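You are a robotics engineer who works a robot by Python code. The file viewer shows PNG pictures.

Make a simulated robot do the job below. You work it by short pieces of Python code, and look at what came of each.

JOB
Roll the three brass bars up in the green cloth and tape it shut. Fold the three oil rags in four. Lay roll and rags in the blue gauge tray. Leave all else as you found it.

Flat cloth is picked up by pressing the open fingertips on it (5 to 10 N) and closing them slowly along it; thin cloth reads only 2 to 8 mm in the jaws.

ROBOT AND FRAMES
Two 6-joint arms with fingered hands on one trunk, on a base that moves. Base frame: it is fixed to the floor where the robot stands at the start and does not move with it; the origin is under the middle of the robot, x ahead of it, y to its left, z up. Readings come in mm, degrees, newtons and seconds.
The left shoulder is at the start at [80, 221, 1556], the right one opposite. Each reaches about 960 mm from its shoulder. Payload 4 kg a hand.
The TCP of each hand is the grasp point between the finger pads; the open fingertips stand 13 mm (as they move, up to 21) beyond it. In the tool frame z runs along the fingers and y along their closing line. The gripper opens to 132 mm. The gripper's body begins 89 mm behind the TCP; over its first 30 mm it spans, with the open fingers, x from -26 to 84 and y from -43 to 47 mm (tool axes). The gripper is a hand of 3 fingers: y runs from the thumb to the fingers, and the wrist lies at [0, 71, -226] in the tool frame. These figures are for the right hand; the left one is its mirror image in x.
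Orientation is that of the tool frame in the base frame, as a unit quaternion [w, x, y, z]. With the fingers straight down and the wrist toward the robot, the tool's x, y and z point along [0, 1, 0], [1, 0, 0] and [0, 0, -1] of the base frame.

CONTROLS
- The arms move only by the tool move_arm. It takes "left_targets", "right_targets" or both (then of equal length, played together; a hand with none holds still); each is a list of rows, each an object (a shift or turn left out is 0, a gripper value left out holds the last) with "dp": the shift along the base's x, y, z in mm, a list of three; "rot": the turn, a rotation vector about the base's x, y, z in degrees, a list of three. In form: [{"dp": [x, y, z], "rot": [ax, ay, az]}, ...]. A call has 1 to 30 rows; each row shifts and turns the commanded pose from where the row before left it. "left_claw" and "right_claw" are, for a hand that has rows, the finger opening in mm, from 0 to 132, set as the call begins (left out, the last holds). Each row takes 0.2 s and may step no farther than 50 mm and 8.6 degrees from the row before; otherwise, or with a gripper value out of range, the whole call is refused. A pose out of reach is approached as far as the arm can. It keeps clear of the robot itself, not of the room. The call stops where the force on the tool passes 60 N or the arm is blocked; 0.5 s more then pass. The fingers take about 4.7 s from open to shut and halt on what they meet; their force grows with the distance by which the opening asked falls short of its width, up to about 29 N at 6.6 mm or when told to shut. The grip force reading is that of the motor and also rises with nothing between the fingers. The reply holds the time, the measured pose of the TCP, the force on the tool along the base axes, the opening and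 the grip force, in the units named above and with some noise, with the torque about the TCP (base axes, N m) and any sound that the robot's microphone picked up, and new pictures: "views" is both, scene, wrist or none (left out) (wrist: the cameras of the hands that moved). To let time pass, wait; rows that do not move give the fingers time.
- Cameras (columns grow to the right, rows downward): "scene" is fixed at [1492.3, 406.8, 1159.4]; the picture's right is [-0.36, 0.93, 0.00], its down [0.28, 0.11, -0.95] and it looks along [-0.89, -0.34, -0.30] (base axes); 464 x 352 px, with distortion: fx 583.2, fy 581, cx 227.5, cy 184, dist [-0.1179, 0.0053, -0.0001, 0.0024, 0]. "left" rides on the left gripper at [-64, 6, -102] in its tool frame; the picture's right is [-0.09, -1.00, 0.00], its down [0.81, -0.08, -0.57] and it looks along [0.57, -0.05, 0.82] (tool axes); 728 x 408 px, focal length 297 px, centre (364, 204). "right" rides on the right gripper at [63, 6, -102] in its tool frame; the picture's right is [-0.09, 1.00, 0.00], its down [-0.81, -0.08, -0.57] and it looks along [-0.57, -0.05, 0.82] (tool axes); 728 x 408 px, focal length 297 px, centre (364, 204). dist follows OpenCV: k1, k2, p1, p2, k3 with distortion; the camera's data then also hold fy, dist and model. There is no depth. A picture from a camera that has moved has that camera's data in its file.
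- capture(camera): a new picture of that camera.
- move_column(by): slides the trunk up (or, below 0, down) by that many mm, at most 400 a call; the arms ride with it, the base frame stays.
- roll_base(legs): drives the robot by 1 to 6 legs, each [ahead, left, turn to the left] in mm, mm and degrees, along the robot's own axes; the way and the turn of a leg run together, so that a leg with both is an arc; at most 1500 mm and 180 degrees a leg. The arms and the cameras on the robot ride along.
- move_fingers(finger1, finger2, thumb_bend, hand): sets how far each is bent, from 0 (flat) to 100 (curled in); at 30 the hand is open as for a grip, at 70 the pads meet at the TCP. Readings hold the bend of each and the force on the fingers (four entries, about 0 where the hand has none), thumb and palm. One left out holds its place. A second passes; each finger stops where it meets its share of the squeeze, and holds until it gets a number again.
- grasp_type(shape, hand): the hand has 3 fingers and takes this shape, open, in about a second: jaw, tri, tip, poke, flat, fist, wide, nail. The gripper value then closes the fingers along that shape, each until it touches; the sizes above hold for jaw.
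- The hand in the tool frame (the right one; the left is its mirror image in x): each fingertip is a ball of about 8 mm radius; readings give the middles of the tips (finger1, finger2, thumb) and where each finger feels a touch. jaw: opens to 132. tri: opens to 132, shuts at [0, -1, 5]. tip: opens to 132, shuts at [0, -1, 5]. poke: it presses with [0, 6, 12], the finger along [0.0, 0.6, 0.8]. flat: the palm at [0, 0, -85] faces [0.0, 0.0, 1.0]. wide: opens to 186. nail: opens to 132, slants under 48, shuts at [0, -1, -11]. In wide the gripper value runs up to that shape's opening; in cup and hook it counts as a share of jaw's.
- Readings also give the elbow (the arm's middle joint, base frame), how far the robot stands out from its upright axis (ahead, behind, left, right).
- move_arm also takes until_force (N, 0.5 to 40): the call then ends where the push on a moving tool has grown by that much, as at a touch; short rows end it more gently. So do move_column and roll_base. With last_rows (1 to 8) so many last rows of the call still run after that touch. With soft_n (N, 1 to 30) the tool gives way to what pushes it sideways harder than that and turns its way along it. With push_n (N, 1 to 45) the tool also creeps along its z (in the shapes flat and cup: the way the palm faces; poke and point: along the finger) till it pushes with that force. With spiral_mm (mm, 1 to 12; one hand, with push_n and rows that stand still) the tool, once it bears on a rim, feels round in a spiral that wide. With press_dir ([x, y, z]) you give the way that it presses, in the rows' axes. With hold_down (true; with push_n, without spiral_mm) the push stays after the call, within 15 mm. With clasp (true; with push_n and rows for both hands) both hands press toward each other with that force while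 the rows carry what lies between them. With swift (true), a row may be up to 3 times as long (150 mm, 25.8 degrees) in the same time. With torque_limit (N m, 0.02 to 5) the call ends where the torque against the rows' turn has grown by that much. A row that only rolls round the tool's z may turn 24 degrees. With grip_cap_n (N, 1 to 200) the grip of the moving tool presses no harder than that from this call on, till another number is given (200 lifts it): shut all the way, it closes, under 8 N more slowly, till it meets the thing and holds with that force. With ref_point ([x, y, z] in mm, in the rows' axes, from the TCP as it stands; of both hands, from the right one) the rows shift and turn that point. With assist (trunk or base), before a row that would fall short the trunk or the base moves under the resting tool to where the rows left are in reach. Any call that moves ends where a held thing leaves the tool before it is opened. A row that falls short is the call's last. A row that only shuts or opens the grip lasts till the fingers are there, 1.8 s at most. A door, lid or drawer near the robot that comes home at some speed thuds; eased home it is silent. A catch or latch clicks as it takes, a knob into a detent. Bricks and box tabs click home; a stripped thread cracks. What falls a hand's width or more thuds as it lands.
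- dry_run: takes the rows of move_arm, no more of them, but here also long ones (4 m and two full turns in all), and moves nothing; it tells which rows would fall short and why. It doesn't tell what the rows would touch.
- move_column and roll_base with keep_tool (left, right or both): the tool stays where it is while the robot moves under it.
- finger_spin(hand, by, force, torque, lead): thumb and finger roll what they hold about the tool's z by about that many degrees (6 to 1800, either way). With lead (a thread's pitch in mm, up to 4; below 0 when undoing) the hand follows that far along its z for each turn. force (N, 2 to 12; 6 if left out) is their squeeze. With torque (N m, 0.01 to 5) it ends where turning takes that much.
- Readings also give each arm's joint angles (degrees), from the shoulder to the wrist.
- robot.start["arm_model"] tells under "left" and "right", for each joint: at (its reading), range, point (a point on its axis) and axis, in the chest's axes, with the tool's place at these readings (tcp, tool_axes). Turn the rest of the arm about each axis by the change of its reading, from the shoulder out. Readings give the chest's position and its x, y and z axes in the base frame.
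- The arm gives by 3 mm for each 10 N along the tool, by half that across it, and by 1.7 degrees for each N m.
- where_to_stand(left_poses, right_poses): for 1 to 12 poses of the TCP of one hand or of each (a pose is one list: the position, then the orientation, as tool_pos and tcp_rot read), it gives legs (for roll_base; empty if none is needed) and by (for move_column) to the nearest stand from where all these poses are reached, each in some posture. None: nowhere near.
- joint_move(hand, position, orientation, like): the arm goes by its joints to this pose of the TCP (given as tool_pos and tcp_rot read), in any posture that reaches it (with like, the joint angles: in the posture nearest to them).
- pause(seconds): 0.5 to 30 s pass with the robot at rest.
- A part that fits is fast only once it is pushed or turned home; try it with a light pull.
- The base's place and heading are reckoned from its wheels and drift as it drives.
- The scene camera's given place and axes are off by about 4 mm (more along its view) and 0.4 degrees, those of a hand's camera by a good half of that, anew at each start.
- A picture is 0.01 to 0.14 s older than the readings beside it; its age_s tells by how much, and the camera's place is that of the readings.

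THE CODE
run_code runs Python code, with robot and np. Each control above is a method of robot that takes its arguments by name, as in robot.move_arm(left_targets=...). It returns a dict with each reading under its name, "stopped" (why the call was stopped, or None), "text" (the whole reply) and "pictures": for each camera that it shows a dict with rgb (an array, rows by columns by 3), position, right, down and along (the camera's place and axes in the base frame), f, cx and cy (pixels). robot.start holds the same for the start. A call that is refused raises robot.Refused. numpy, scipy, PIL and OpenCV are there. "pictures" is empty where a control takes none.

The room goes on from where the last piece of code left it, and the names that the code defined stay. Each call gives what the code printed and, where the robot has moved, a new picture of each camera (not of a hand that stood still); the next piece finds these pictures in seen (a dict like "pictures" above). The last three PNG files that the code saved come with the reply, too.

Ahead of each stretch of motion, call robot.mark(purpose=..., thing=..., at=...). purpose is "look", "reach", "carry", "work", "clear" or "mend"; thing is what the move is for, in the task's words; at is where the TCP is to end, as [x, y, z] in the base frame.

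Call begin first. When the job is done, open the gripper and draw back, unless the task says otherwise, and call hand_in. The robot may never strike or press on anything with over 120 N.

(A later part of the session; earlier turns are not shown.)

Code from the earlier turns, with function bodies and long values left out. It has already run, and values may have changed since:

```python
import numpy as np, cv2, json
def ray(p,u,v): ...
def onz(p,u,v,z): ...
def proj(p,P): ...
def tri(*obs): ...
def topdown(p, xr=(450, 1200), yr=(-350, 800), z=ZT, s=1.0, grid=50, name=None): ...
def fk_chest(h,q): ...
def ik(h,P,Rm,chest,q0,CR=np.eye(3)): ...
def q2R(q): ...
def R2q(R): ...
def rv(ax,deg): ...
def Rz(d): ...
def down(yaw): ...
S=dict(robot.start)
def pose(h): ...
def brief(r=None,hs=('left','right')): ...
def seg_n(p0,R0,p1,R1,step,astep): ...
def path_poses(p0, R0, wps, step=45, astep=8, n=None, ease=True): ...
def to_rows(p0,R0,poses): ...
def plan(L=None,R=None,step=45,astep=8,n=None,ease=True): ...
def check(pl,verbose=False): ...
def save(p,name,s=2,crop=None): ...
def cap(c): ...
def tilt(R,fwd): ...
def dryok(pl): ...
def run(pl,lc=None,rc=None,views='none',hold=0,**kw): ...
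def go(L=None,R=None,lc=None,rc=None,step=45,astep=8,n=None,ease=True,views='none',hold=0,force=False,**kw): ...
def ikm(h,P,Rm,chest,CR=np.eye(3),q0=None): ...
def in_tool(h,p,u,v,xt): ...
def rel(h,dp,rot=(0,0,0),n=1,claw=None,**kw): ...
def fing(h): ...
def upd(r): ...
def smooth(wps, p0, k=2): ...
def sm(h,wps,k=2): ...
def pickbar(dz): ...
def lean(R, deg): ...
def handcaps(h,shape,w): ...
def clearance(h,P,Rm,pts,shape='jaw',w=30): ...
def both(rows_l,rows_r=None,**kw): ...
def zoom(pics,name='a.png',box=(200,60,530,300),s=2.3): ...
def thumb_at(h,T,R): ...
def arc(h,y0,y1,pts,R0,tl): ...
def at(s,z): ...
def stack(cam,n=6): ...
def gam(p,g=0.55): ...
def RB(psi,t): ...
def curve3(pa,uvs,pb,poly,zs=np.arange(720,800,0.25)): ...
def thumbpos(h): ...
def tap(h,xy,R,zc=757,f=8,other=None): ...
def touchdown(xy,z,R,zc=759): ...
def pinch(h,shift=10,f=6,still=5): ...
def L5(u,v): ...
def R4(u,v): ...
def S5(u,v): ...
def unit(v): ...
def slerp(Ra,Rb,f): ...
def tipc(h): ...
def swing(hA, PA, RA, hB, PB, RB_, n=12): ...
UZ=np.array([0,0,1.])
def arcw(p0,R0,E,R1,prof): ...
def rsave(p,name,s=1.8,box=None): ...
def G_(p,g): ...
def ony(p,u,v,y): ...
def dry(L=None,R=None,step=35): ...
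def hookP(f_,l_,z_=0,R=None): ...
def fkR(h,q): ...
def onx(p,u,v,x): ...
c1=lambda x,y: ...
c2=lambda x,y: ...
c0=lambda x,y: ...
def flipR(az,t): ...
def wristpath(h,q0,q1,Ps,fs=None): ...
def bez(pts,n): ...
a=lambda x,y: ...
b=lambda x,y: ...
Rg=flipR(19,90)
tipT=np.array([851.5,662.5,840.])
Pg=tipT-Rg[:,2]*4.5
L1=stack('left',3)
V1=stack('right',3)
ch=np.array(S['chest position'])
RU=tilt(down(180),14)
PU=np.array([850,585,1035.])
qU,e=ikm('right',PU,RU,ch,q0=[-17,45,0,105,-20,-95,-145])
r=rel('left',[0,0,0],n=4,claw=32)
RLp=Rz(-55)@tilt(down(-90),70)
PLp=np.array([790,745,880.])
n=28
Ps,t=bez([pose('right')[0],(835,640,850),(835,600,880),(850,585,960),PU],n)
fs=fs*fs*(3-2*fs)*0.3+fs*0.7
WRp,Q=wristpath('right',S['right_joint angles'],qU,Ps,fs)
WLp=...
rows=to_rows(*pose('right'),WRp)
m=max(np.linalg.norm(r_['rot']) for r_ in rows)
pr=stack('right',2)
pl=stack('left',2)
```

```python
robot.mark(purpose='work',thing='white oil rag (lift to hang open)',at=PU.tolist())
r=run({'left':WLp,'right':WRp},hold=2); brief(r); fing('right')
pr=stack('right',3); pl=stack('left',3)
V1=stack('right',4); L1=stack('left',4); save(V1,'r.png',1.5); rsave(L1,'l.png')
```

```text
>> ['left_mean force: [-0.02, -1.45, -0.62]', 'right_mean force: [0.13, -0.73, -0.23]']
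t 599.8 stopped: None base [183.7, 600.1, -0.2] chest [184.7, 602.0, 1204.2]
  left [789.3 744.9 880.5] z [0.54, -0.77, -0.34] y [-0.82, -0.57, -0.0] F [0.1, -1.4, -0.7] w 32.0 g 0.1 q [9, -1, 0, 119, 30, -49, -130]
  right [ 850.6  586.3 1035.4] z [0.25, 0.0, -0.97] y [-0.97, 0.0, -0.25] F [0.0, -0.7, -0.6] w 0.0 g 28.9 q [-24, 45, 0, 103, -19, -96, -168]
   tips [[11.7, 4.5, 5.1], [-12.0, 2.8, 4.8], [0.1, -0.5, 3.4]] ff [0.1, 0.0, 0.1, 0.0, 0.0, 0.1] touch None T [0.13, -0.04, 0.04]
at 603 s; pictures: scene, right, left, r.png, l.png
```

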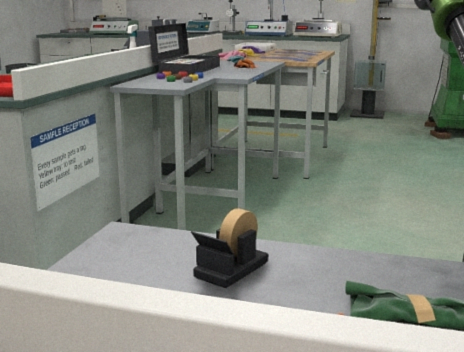

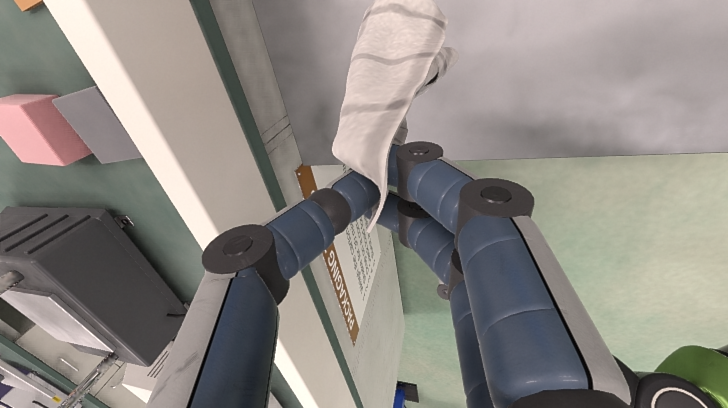

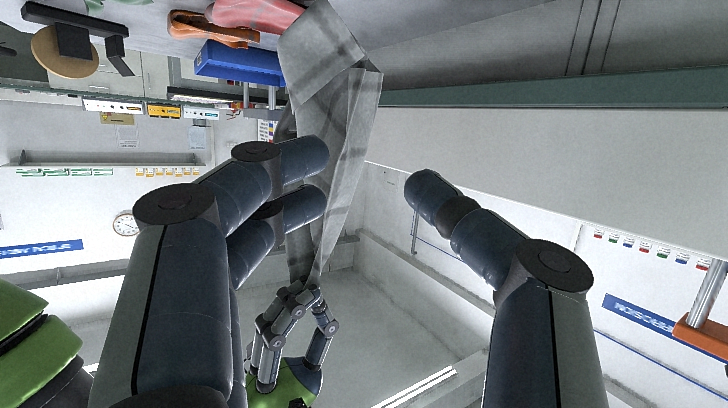

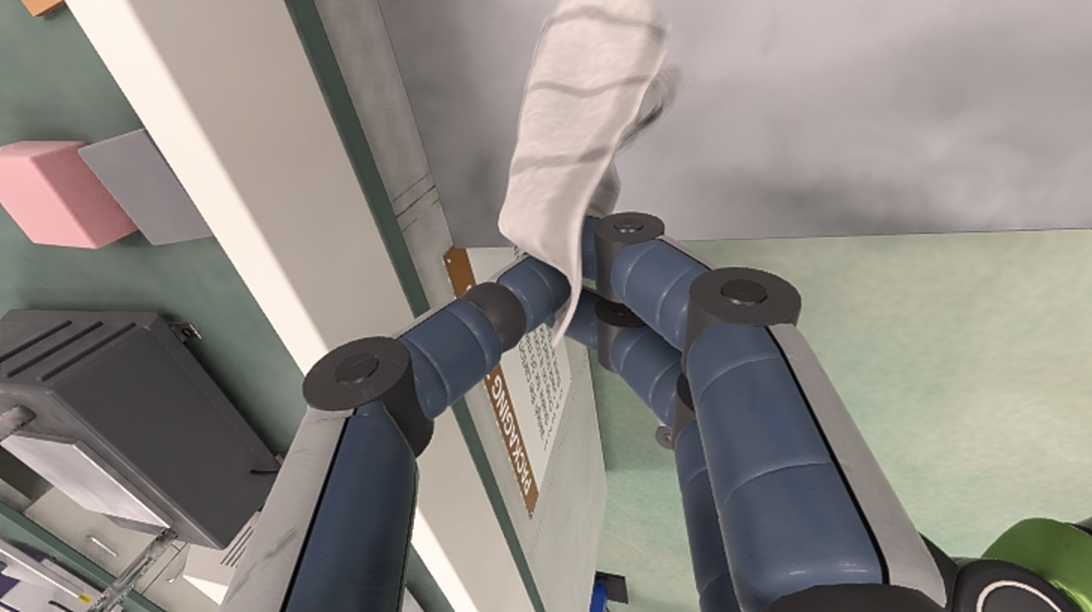

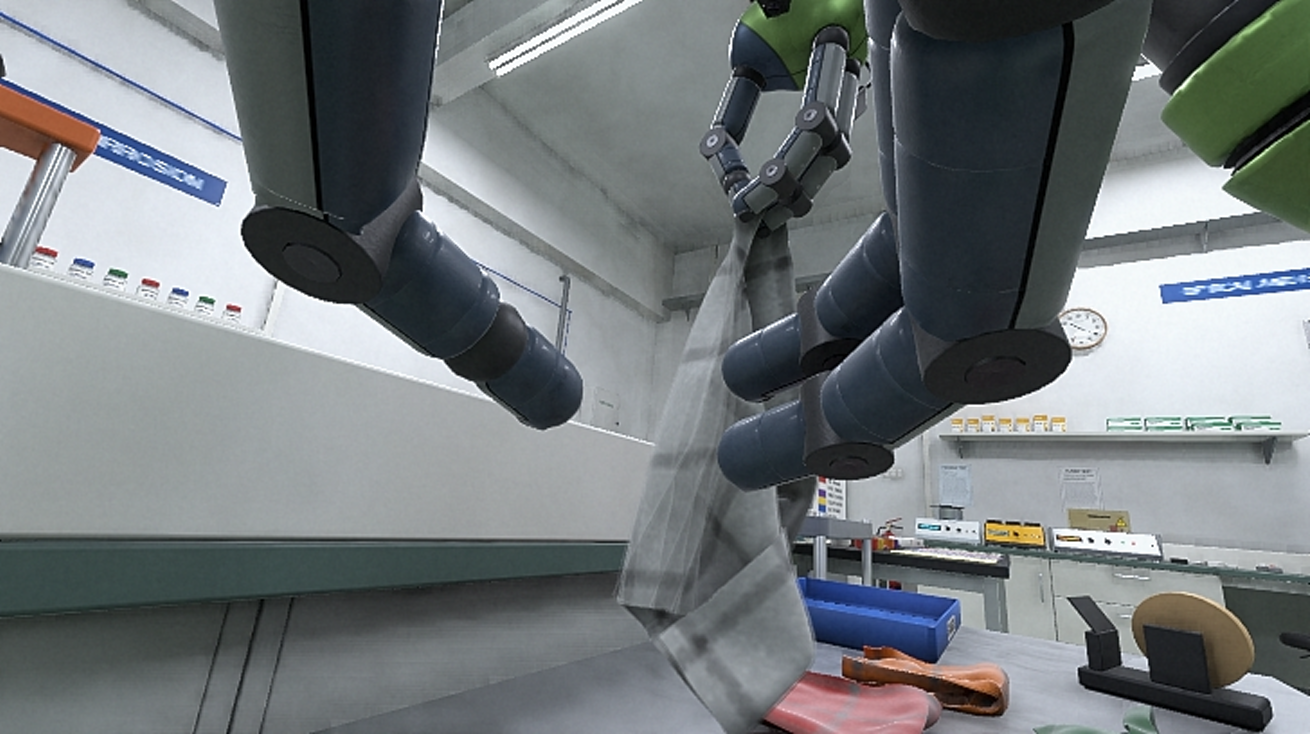

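```python
V1=stack('right',8); L1=stack('left',10)
rsave(G_(L1,.85),'l.png',4.4,(250,0,410,310)); zoom([V1],'r.png',(310,0,470,240),5)
```

```text
at 610 s; pictures: l.png, r.png
```

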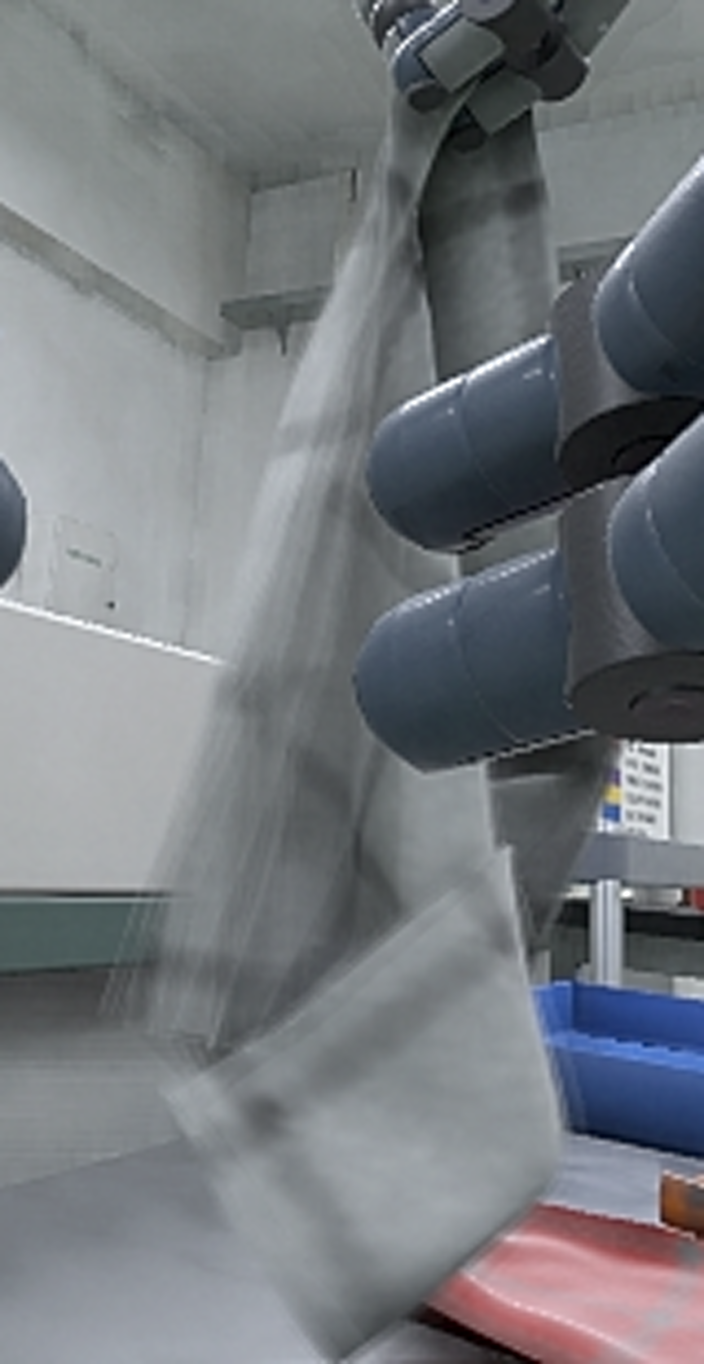

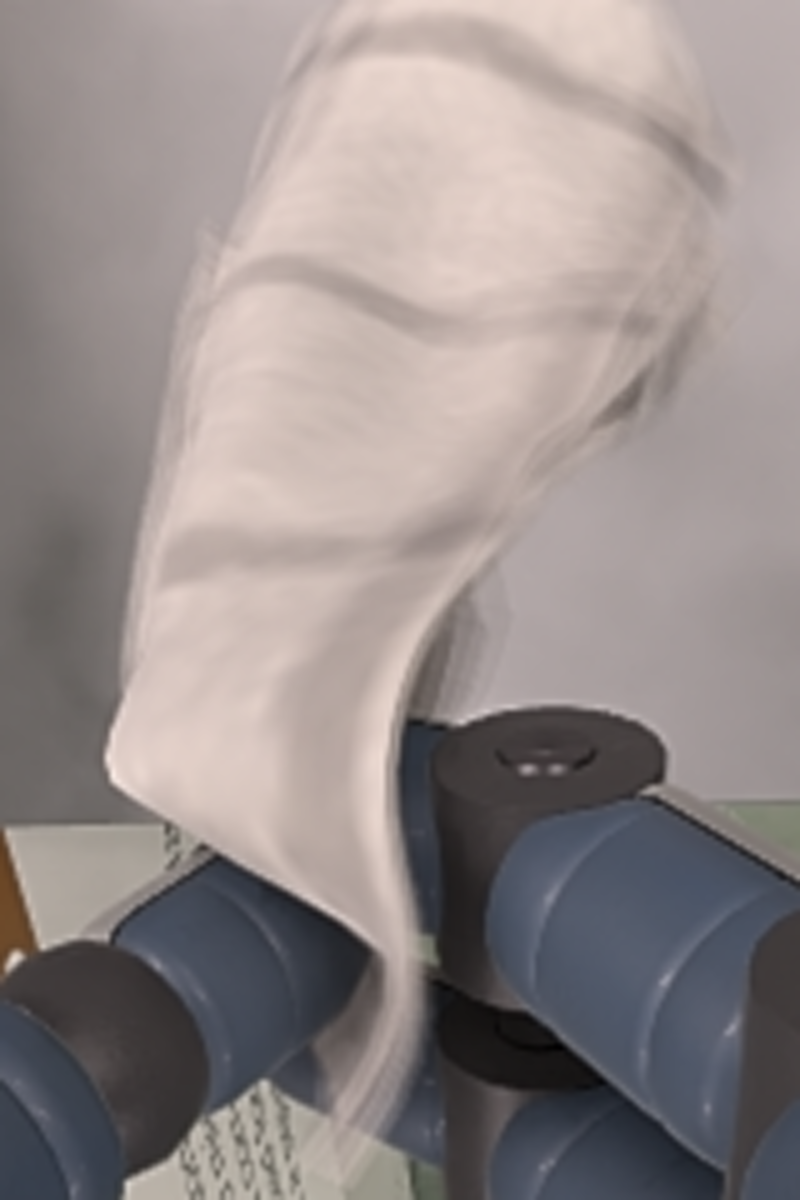

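```python
r=upd(robot.pause(seconds=3)); brief(r,['right']); fing('right')
V1=cap('right'); L1=cap('left'); L2=cap('left'); print(np.abs(L1['rgb'].astype(float)-L2['rgb'])[0:280,280:390].mean())
rsave(G_(L2,.85),'l.png',4.4,(250,0,410,310)); zoom([V1],'r.png',(310,0,470,240),5)
```

```text
t 615.2 stopped: None base [183.7, 600.1, -0.2] chest [184.6, 602.0, 1204.2]
  right [ 850.5  586.3 1035.4] z [0.25, 0.0, -0.97] y [-0.97, 0.0, -0.25] F [0.5, -0.6, 0.3] w 0.0 g 28.8 q [-24, 45, 0, 103, -19, -96, -168]
   tips [[11.7, 4.5, 5.1], [-12.0, 3.7, 5.9], [-0.5, 0.3, 2.5]] ff [0.0, 0.0, 0.0, 0.0, 0.0, 0.1] touch None T [0.08, 0.05, 0.01]
13.10594155844156
at 615 s; pictures: scene, l.png, r.png
```

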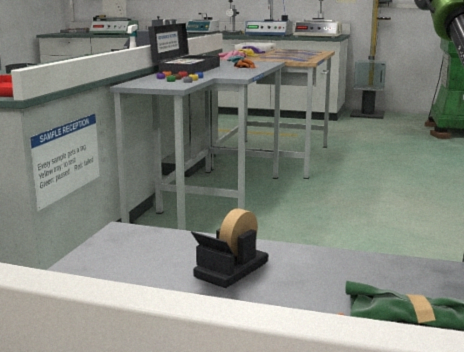

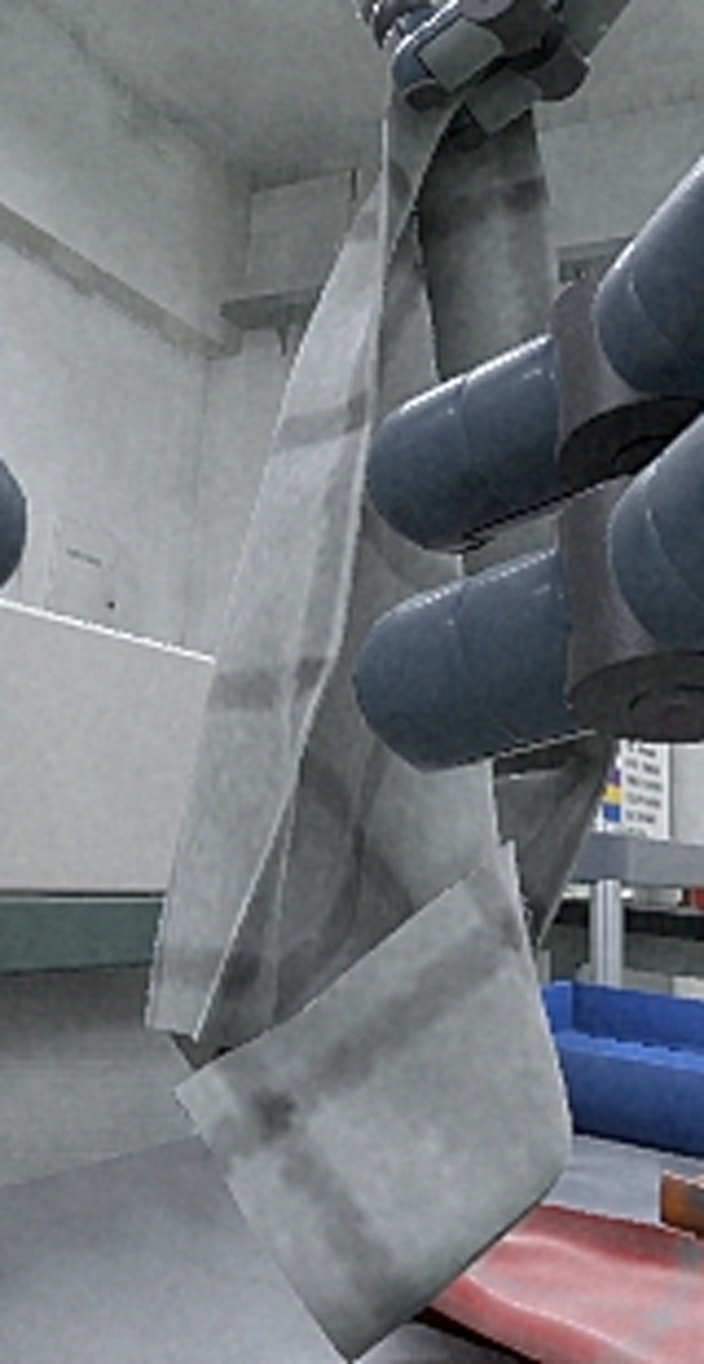

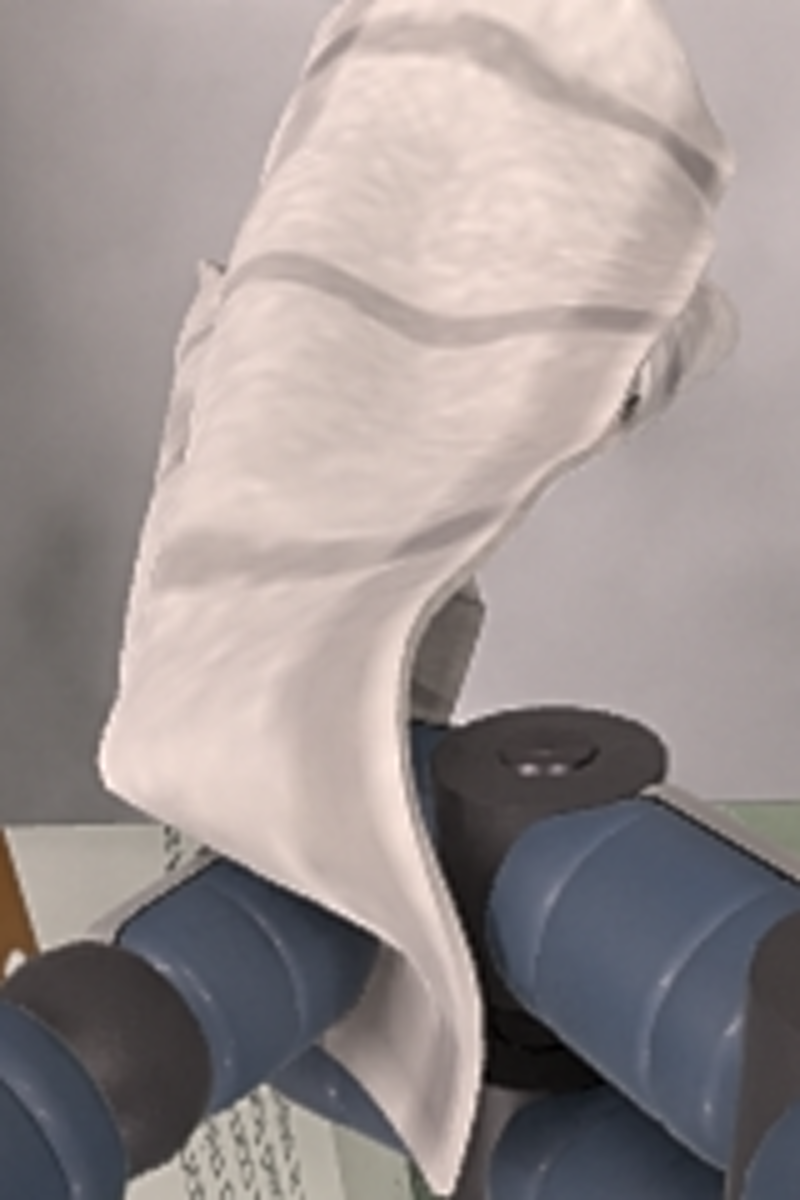

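```python
a=lambda x,y:(L2,410-x/4.4-.5,310-y/4.4-.5); b=lambda x,y:(V1,310+x/5-.4,y/5-.4)
tc=tipc('right')
for nm,q in {'c1':(200,1038),'c2':(150,1028),'flap tip':(512,842),'flap l':(178,1090),'low':(350,1360),'dot2':(310,675),'dot3':(355,410)}.items():
    o,d=ray(*a(*q)); print(nm,[( (o+d*s_).round().tolist(), int(np.linalg.norm(o+d*s_-tc)), ((proj(V1,o+d*s_)[0]-[310,0])*5).round().tolist()) for s_ in (220,245,270,295)])
print(L2['position'])
```

```text
c1 [([845.0, 662.0, 822.0], 222, [568.0, 711.0]), ([860.0, 642.0, 818.0], 219, [504.0, 616.0]), ([874.0, 622.0, 815.0], 220, [438.0, 519.0]), ([889.0, 602.0, 811.0], 223, [371.0, 419.0])]
c2 [([852.0, 667.0, 823.0], 223, [539.0, 731.0]), ([867.0, 647.0, 819.0], 220, [472.0, 640.0]), ([882.0, 627.0, 816.0], 221, [403.0, 547.0]), ([897.0, 608.0, 812.0], 224, [333.0, 452.0])]
flap tip [([806.0, 637.0, 855.0], 188, [767.0, 662.0]), ([816.0, 614.0, 855.0], 181, [721.0, 540.0]), ([826.0, 591.0, 855.0], 177, [671.0, 409.0]), ([836.0, 568.0, 855.0], 177, [617.0, 266.0])]
flap l [([847.0, 665.0, 815.0], 230, [564.0, 708.0]), ([861.0, 645.0, 810.0], 228, [502.0, 616.0]), ([876.0, 625.0, 806.0], 230, [438.0, 521.0]), ([891.0, 605.0, 801.0], 234, [372.0, 425.0])]
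low [([819.0, 656.0, 784.0], 258, [696.0, 624.0]), ([831.0, 636.0, 776.0], 260, [651.0, 525.0]), ([843.0, 615.0, 768.0], 264, [606.0, 424.0]), ([854.0, 594.0, 760.0], 270, [561.0, 322.0])]
dot2 [([835.0, 653.0, 879.0], 166, [597.0, 796.0]), ([848.0, 632.0, 882.0], 156, [524.0, 695.0]), ([861.0, 611.0, 884.0], 148, [444.0, 585.0]), ([875.0, 590.0, 887.0], 145, [358.0, 466.0])]
dot3 [([826.0, 659.0, 923.0], 132, [630.0, 949.0]), ([838.0, 638.0, 930.0], 114, [552.0, 860.0]), ([850.0, 618.0, 938.0], 98, [462.0, 759.0]), ([863.0, 597.0, 945.0], 87, [360.0, 643.0])]
[717.9 838.2 855.4]
at 615 s; pictures: none, as the robot has not moved
```

```python
RLg=Rz(-58)@tilt(down(-90),82)
robot.mark(purpose='reach',thing='white oil rag (neighbouring corner)',at=[835,690,852])
r=go(L=[(np.array([835,690,852.]),RLg)],step=25,hold=1); brief(r); fing('right')
L3=cap('left'); L2b=cap('left'); rsave(G_(L3,.85),'l.png',3.4,(220,0,460,380))
```

```text
t 616.9 stopped: None base [183.7, 600.1, -0.2] chest [184.8, 601.9, 1204.2]
  left [835.2 690.3 851.6] z [0.53, -0.84, -0.14] y [-0.85, -0.53, 0.01] F [-0.3, -2.2, -0.9] w 32.0 g 0.1 q [3, 2, 0, 103, 45, -30, -138]
  right [ 850.4  586.2 1035.4] z [0.25, 0.0, -0.97] y [-0.97, 0.0, -0.25] F [0.6, -0.7, 0.2] w 0.0 g 29.0 q [-24, 45, 0, 103, -19, -96, -168]
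   tips [[11.7, 4.5, 5.1], [-12.0, 3.7, 5.9], [-0.5, 0.3, 2.5]] ff [0.0, 0.1, 0.0, 0.1, 0.1, 0.0] touch None T [0.11, 0.06, 0.01]
at 617 s; pictures: scene, left, l.png
```

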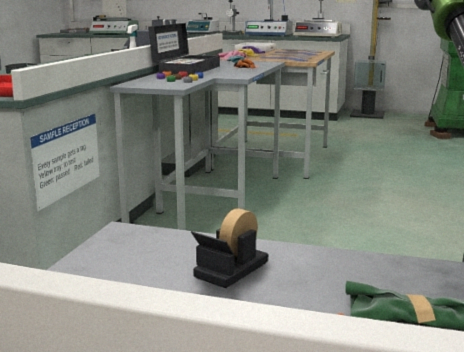

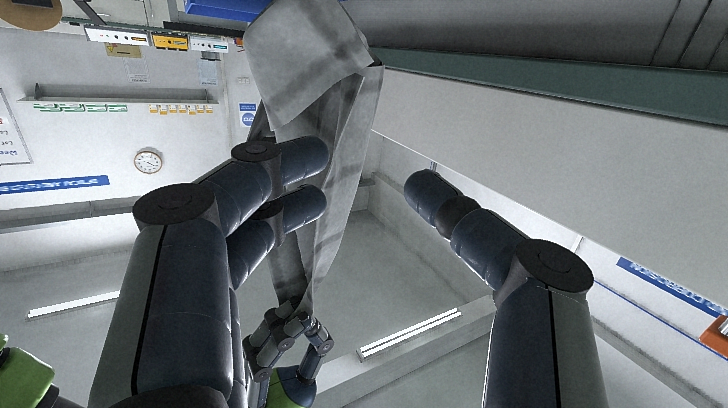

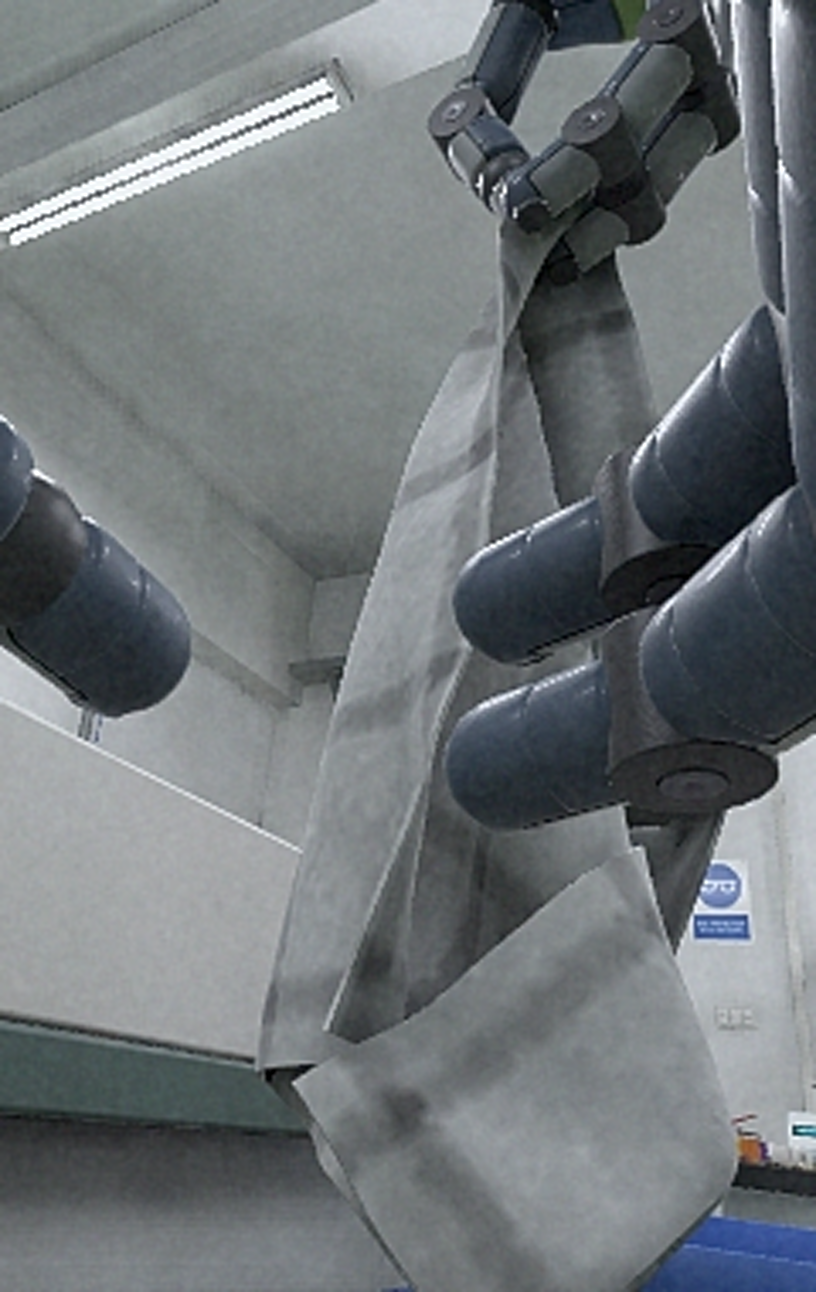

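```python
a=lambda x,y:(L2,410-x/4.4-.5,310-y/4.4-.5); b=lambda x,y:(L3,460-x/3.4-.5,380-y/3.4-.5)
print(L3['position'])
p,R=pose('left')
for nm,(q,w) in {'W3':((200,1038),(325,1032)),'sil':((150,1028),(260,1070)),'W4':((178,1090),(293,1080)),'ftip':((512,842),(642,848)),'dot1':((235,970),(375,968)),'dot2':((310,675),(440,665)),'dot3':((355,410),(482,445)),'W4dot':((275,1112),(405,1108)),'stripe1 L':((160,965),(272,1000)),'stripe2 L':((215,695),(338,722)),'line2':((275,1030),(405,1020))}.items():
    X,e=tri(a(*q),b(*w)); print(nm,X,e,((X-p)@R).round())
L4=stack('left',5); rsave(G_(L4,.8),'l.png',7,(300,0,410,180))
```

```text
[772.  779.7 802.6]
W3 [875.4 620.9 814.5] [0.4, 0.4] [-25.   3.  85.]
sil [910.5 591.1 808.7] [0.2, 0.2] [-25. -11. 129.]
W4 [875.3 628.  806.3] [1.2, 1.2] [-34.  -1.  80.]
ftip [832.8 576.3 855.4] [0.4, 0.4] [17. 63. 94.]
dot1 [871.7 614.2 826.5] [0.8, 0.8] [-13.   9.  87.]
dot2 [860.6 613.5 884.4] [0.5, 0.5] [43. 20. 73.]
dot3 [856.8 606.9 941.9] [0.1, 0.1] [101.  27.  69.]
W4dot [861.2 615.9 803.9] [0.9, 0.9] [-37.  17.  83.]
stripe1 L [908.2 592.7 822.3] [0.3, 0.3] [-12. -10. 124.]
stripe2 L [894.4 598.6 881.5] [0.2, 0.2] [ 45.  -1. 104.]
line2 [863.1 614.5 817.5] [0.7, 0.7] [-23.  17.  83.]
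at 617 s; pictures: l.png
```

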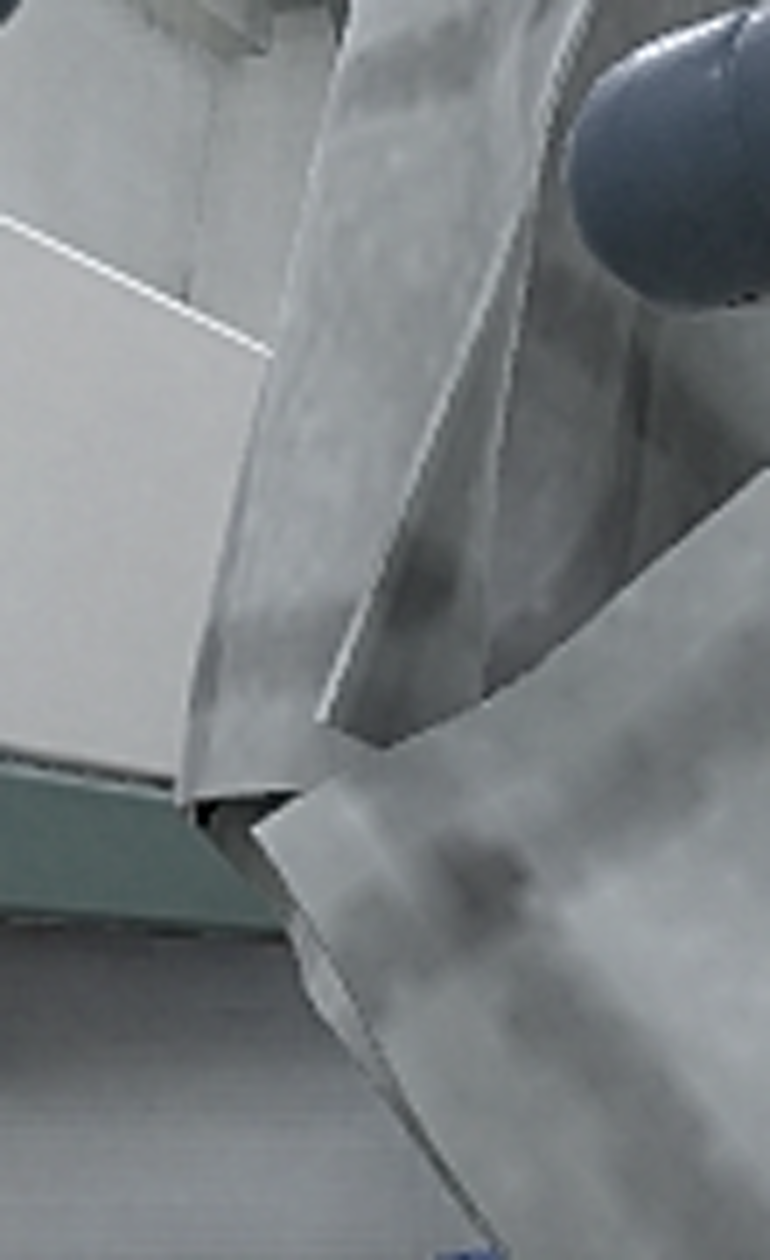

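```python
RLg=Rz(-40)@tilt(down(-90),84); tipT=np.array([877,608,846.]); Pg=tipT-RLg[:,2]*4.5
robot.mark(purpose='reach',thing='white oil rag (neighbouring corner)',at=Pg.tolist())
r=go(L=[(Pg-RLg[:,2]*45+UZ*3,RLg),(Pg-RLg[:,2]*22+UZ*3,RLg)],lc=24,step=18,hold=1); brief(r)
L5=stack('left',2); rsave(G_(L5,.75),'l.png',4,(240,0,480,300))
```

```text
t 618.5 stopped: None base [183.7, 600.1, -0.2] chest [184.9, 601.5, 1204.2]
  left [856.4 623.9 852.3] z [0.76, -0.64, -0.1] y [-0.64, -0.77, -0.0] F [0.7, -1.4, -1.7] w 23.6 g 0.0 q [-16, 2, 0, 102, -42, -24, -53]
  right [ 850.6  585.9 1035.4] z [0.25, 0.0, -0.97] y [-0.97, 0.0, -0.25] F [0.4, -0.6, 0.1] w 0.0 g 28.6 q [-24, 45, 0, 103, -19, -96, -168]
at 619 s; pictures: scene, left, l.png
```

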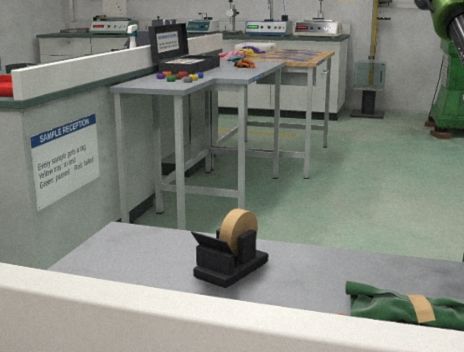

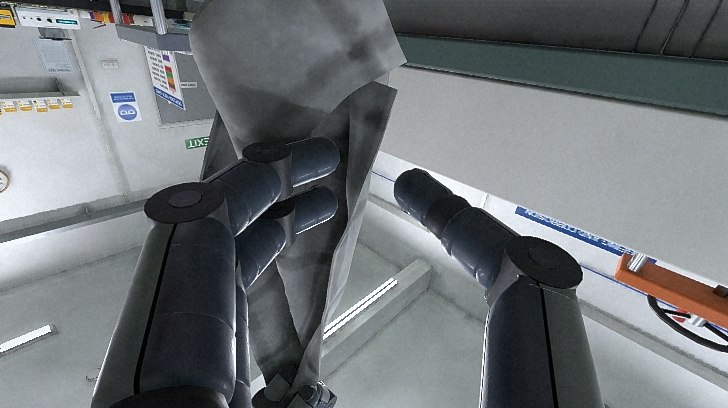

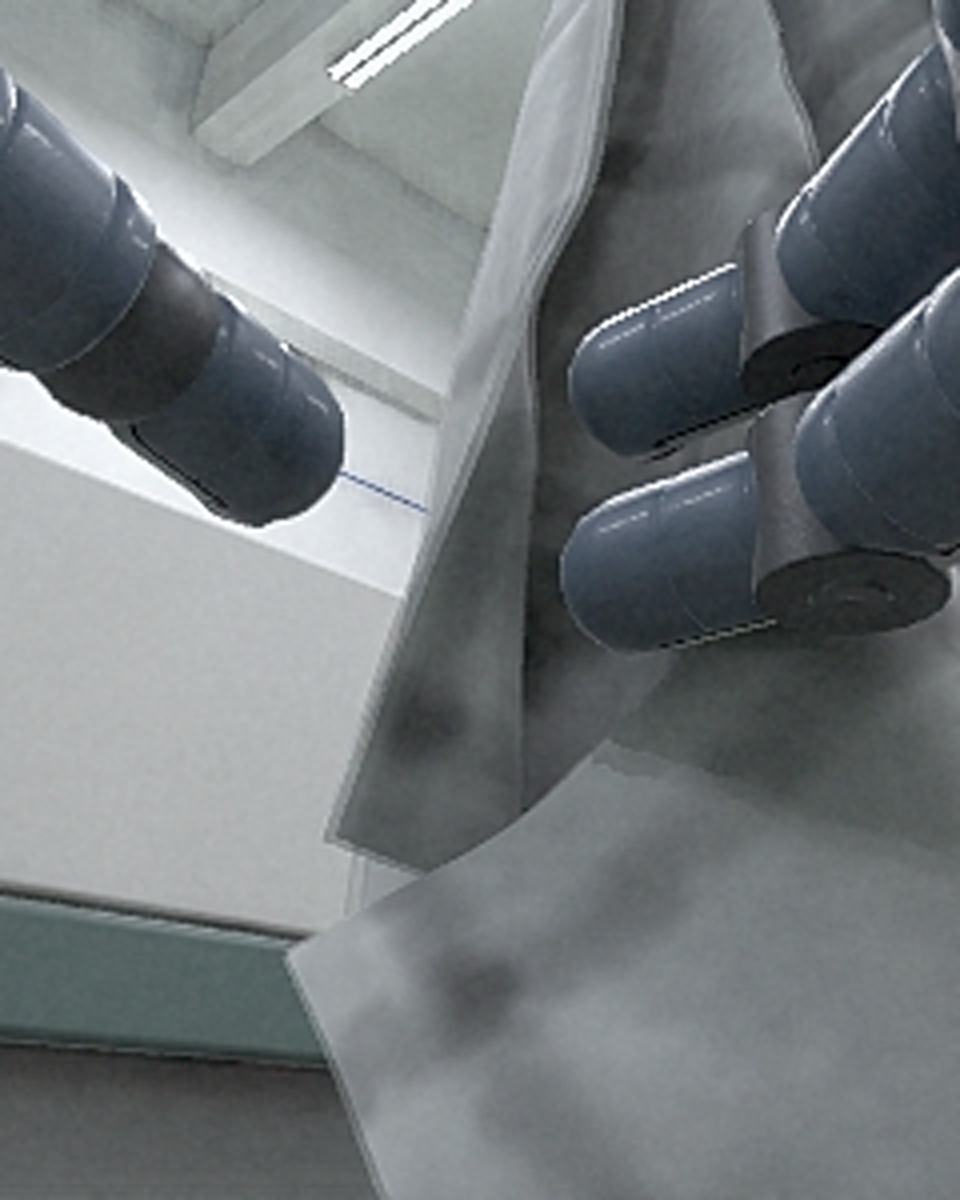

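```python
p,R=pose('left')
r=go(L=[(p+RLg[:,2]*17+RLg[:,1]*2-UZ*5,RLg)],step=10)
L5=cap('left'); rsave(G_(L5,.75),'l0.png',4,(240,0,480,300))
robot.mark(purpose='work',thing='white oil rag (pinch the second corner)',at=pose('left')[0].tolist())
r=rel('left',[0,0,0],n=6,claw=0); brief(r); fing('left'); fing('right')
L6=stack('left',2); rsave(G_(L6,.75),'l.png',4,(240,0,480,300)); print(np.linalg.norm(tipc('left')-tipc('right')))
```

```text
>> ['left_mean force: [0.35, -1.63, -0.81]', 'right_mean force: [0.6, -0.44, -0.51]']
t 623.2 stopped: None base [183.7, 600.1, -0.2] chest [184.8, 601.6, 1204.2]
  left [868.1 611.9 845.9] z [0.76, -0.64, -0.11] y [-0.64, -0.77, -0.0] F [0.2, -1.6, 0.0] w 0.0 g 29.0 q [-17, 4, 0, 99, -47, -24, -49]
  right [ 850.5  586.  1034.9] z [0.25, 0.0, -0.97] y [-0.97, 0.0, -0.25] F [0.7, -0.5, -1.3] w 0.0 g 29.1 q [-24, 45, 0, 103, -19, -96, -167]
   tips [[-11.8, 4.5, 5.2], [12.4, 3.4, 5.5], [0.0, -4.2, 4.3]] ff [0.0, 0.1, 0.0, 0.0, 0.0, 0.1] touch None T [-0.15, -0.26, 0.23]
   tips [[11.7, 4.5, 5.1], [-12.0, 3.7, 5.9], [-0.5, 0.3, 2.5]] ff [0.0, 0.0, 0.0, 0.0, 0.1, 0.0] touch None T [0.09, 0.06, 0.01]
187.60015680214576
at 623 s; pictures: scene, left, l0.png, l.png
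```

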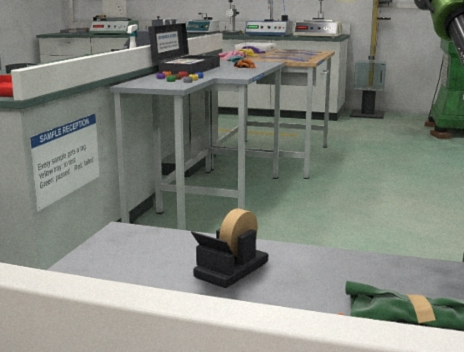

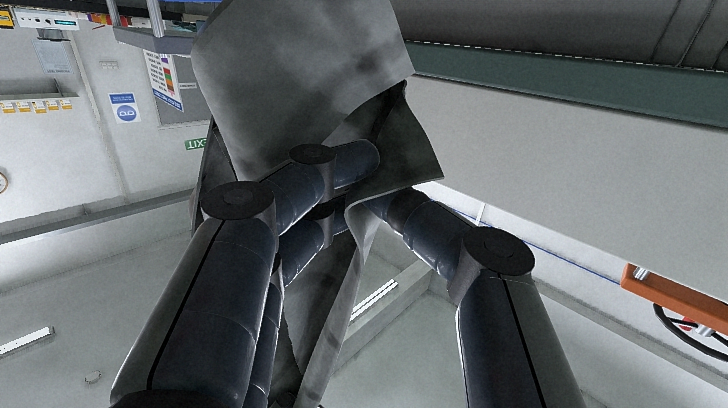

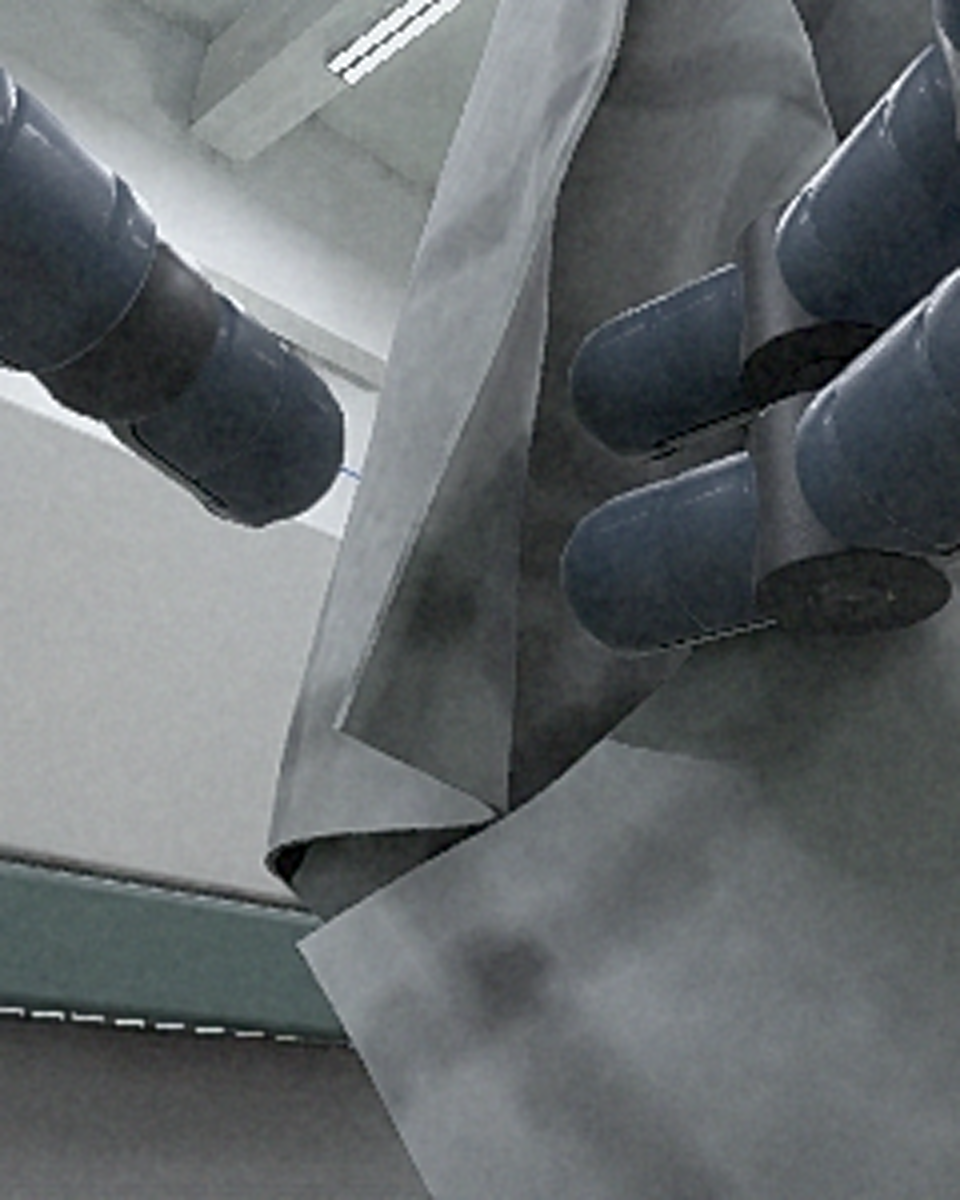

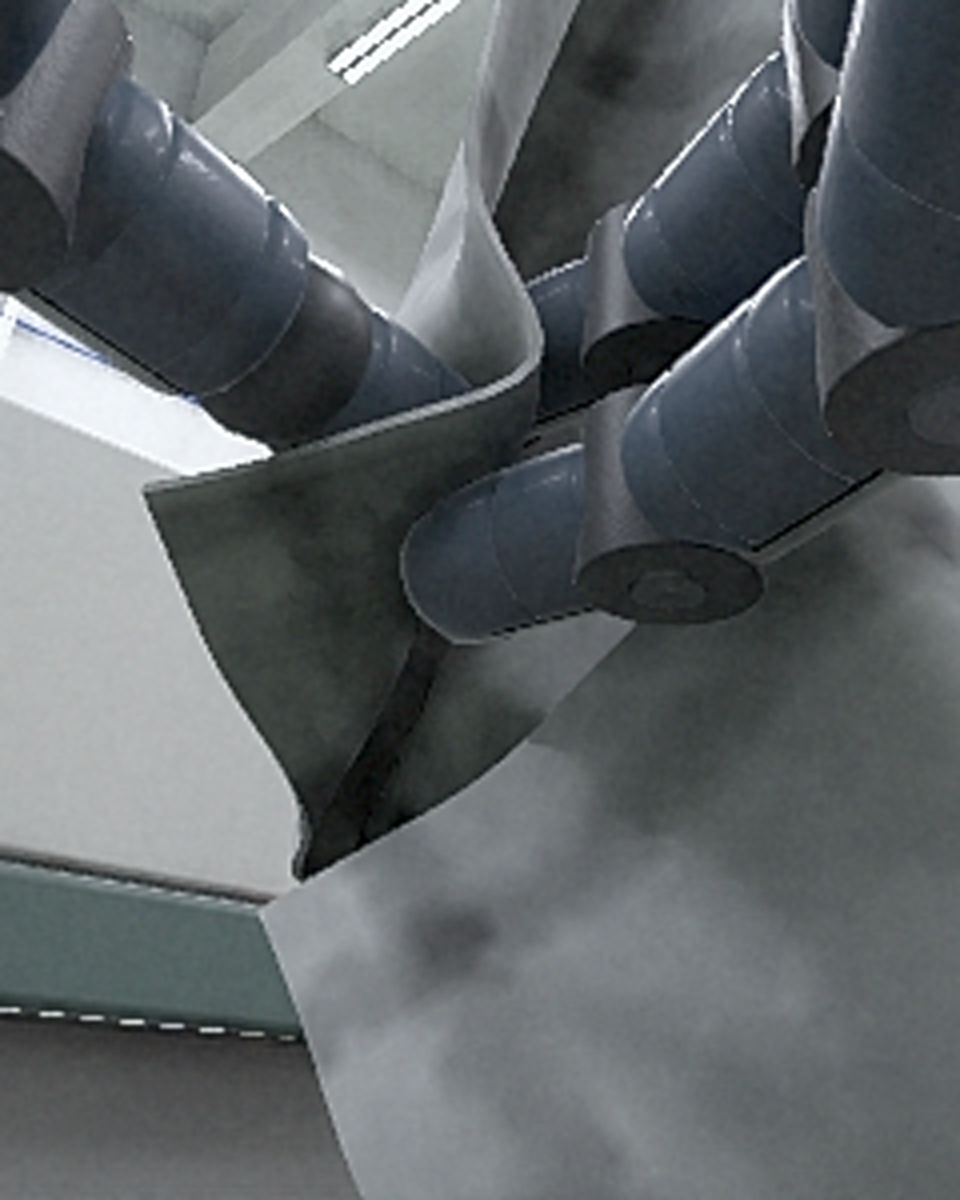

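```python
ch=np.array(S['chest position'])
RLf=tilt(down(-173),8); RRf=rv([1,0,0],45)@tilt(down(176),8)
PA=np.array([905,690,990.]); PB=np.array([905,509,982.])
qL,e1=ikm('left',PA-RLf[:,2]*4.5,RLf,ch,q0=[-10,50,0,85,-10,-92,-165]); qR,e2=ikm('right',PB-RRf[:,2]*4.5,RRf,ch,q0=[0,40,0,95,30,-85,-160]); print(qL.round(),e1,qR.round(),e2)
n=22; WB,WA=swing('right',PB,RRf,'left',PA,RLf,n=n)
tipsL=[p+R@[0,0,4.5] for p,R in WA]; 
t_=np.array([ (i+1)/n for i in range(n)]); 
WA2,Q=wristpath('left',S['left_joint angles'],qL,[p for p,R in WA])
WA3=[]
for i,((p,R),(p2,R2_)) in enumerate(zip(WA,WA2)):
    Rf=slerp(R,R2_,0.6 if i<n-1 else 0); WA3.append((tipsL[i]-Rf@[0,0,4.5],Rf))
# keep a little slack all the way
for i in range(n):
    a_=WA3[i][0]+WA3[i][1]@[0,0,4.5]; b_=WB[i][0]+WB[i][1]@[0,0,4.5]; L_=np.linalg.norm(a_-b_); want=181-8*np.sin(np.pi*min(1,(i+1)/n))
    WA3[i]=(WA3[i][0]-(a_-b_)/L_*(L_-want),WA3[i][1])
pl_={'left':WA3,'right':WB}
ok=dryok(pl_); check({'left':WA3[::3]},verbose=True)
m=max(np.linalg.norm(r_['rot']) for r_ in to_rows(*pose('left'),WA3)); print(ok,m)
if ok and m<8.5 and e1<1 and e2<1:
    robot.mark(purpose='work',thing='white oil rag (spread it)',at=PA.tolist())
    r=run(pl_,hold=3); brief(r); fing('left'); fing('right')
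    pl=stack('left',2); pr=stack('right',2); save(pl,'l.png',1.5); save(pr,'r.png',1.5)
```

```text
[ -15.   48.    0.   90.  -15.  -92. -165.] 4.592700545967443e-13 [   2.   39.    0.   93.   29.  -79. -149.] 8.468266166816836e-13
left 0 [870. 619. 853.] [-16.   5.   0. 100. -40. -27. -59.]
left 1 [876. 642. 861.] [-14.   7.   0. 104. -30. -35. -80.]
left 2 [881. 662. 874.] [-13.  11.   0. 107. -24. -45. -97.]
left 3 [886. 677. 892.] [ -12.   16.    0.  109.  -20.  -55. -112.]
left 4 [891. 688. 913.] [ -12.   22.    0.  108.  -18.  -65. -126.]
left 5 [896. 695. 937.] [ -12.   30.    0.  105.  -16.  -75. -139.]
left 6 [900. 696. 965.] [ -13.   38.    0.   99.  -16.  -83. -152.]
left 7 [904. 690. 994.] [ -15.   48.    0.   90.  -15.  -92. -165.]
True 5.939839496258136
  >> ['left_mean force: [0.02, -0.89, -0.73]', 'right_mean force: [-1.43, 1.89, 1.14]']
t 628.3 stopped: None base [183.7, 600.1, -0.2] chest [185.8, 600.8, 1204.2]
  left [904.5 688.6 994.8] z [0.14, 0.0, -0.99] y [-0.98, -0.12, -0.14] F [0.3, -0.8, -0.6] w 0.0 g 29.5 q [-15, 48, 0, 91, -16, -92, -165]
  right [904.3 505.3 985.9] z [0.15, 0.7, -0.7] y [-0.99, 0.15, -0.05] F [-1.6, 2.1, 1.0] w 0.0 g 28.8 q [2, 38, 0, 95, 29, -79, -148]
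   tips [[-11.6, 3.2, 4.8], [12.4, 3.4, 5.5], [-0.1, -1.4, 2.8]] ff [0.0, 0.0, 0.1, 0.0, 0.0, 0.1] touch None T [-0.18, 0.03, -0.04]
   tips [[12.2, 5.0, 6.2], [-12.1, 4.9, 5.4], [0.3, 1.4, 2.4]] ff [0.1, 0.1, 0.0, 0.0, 0.1, 0.0] touch None T [-0.13, -0.23, -0.27]
at 629 s; pictures: scene, right, left, l.png, r.png
```

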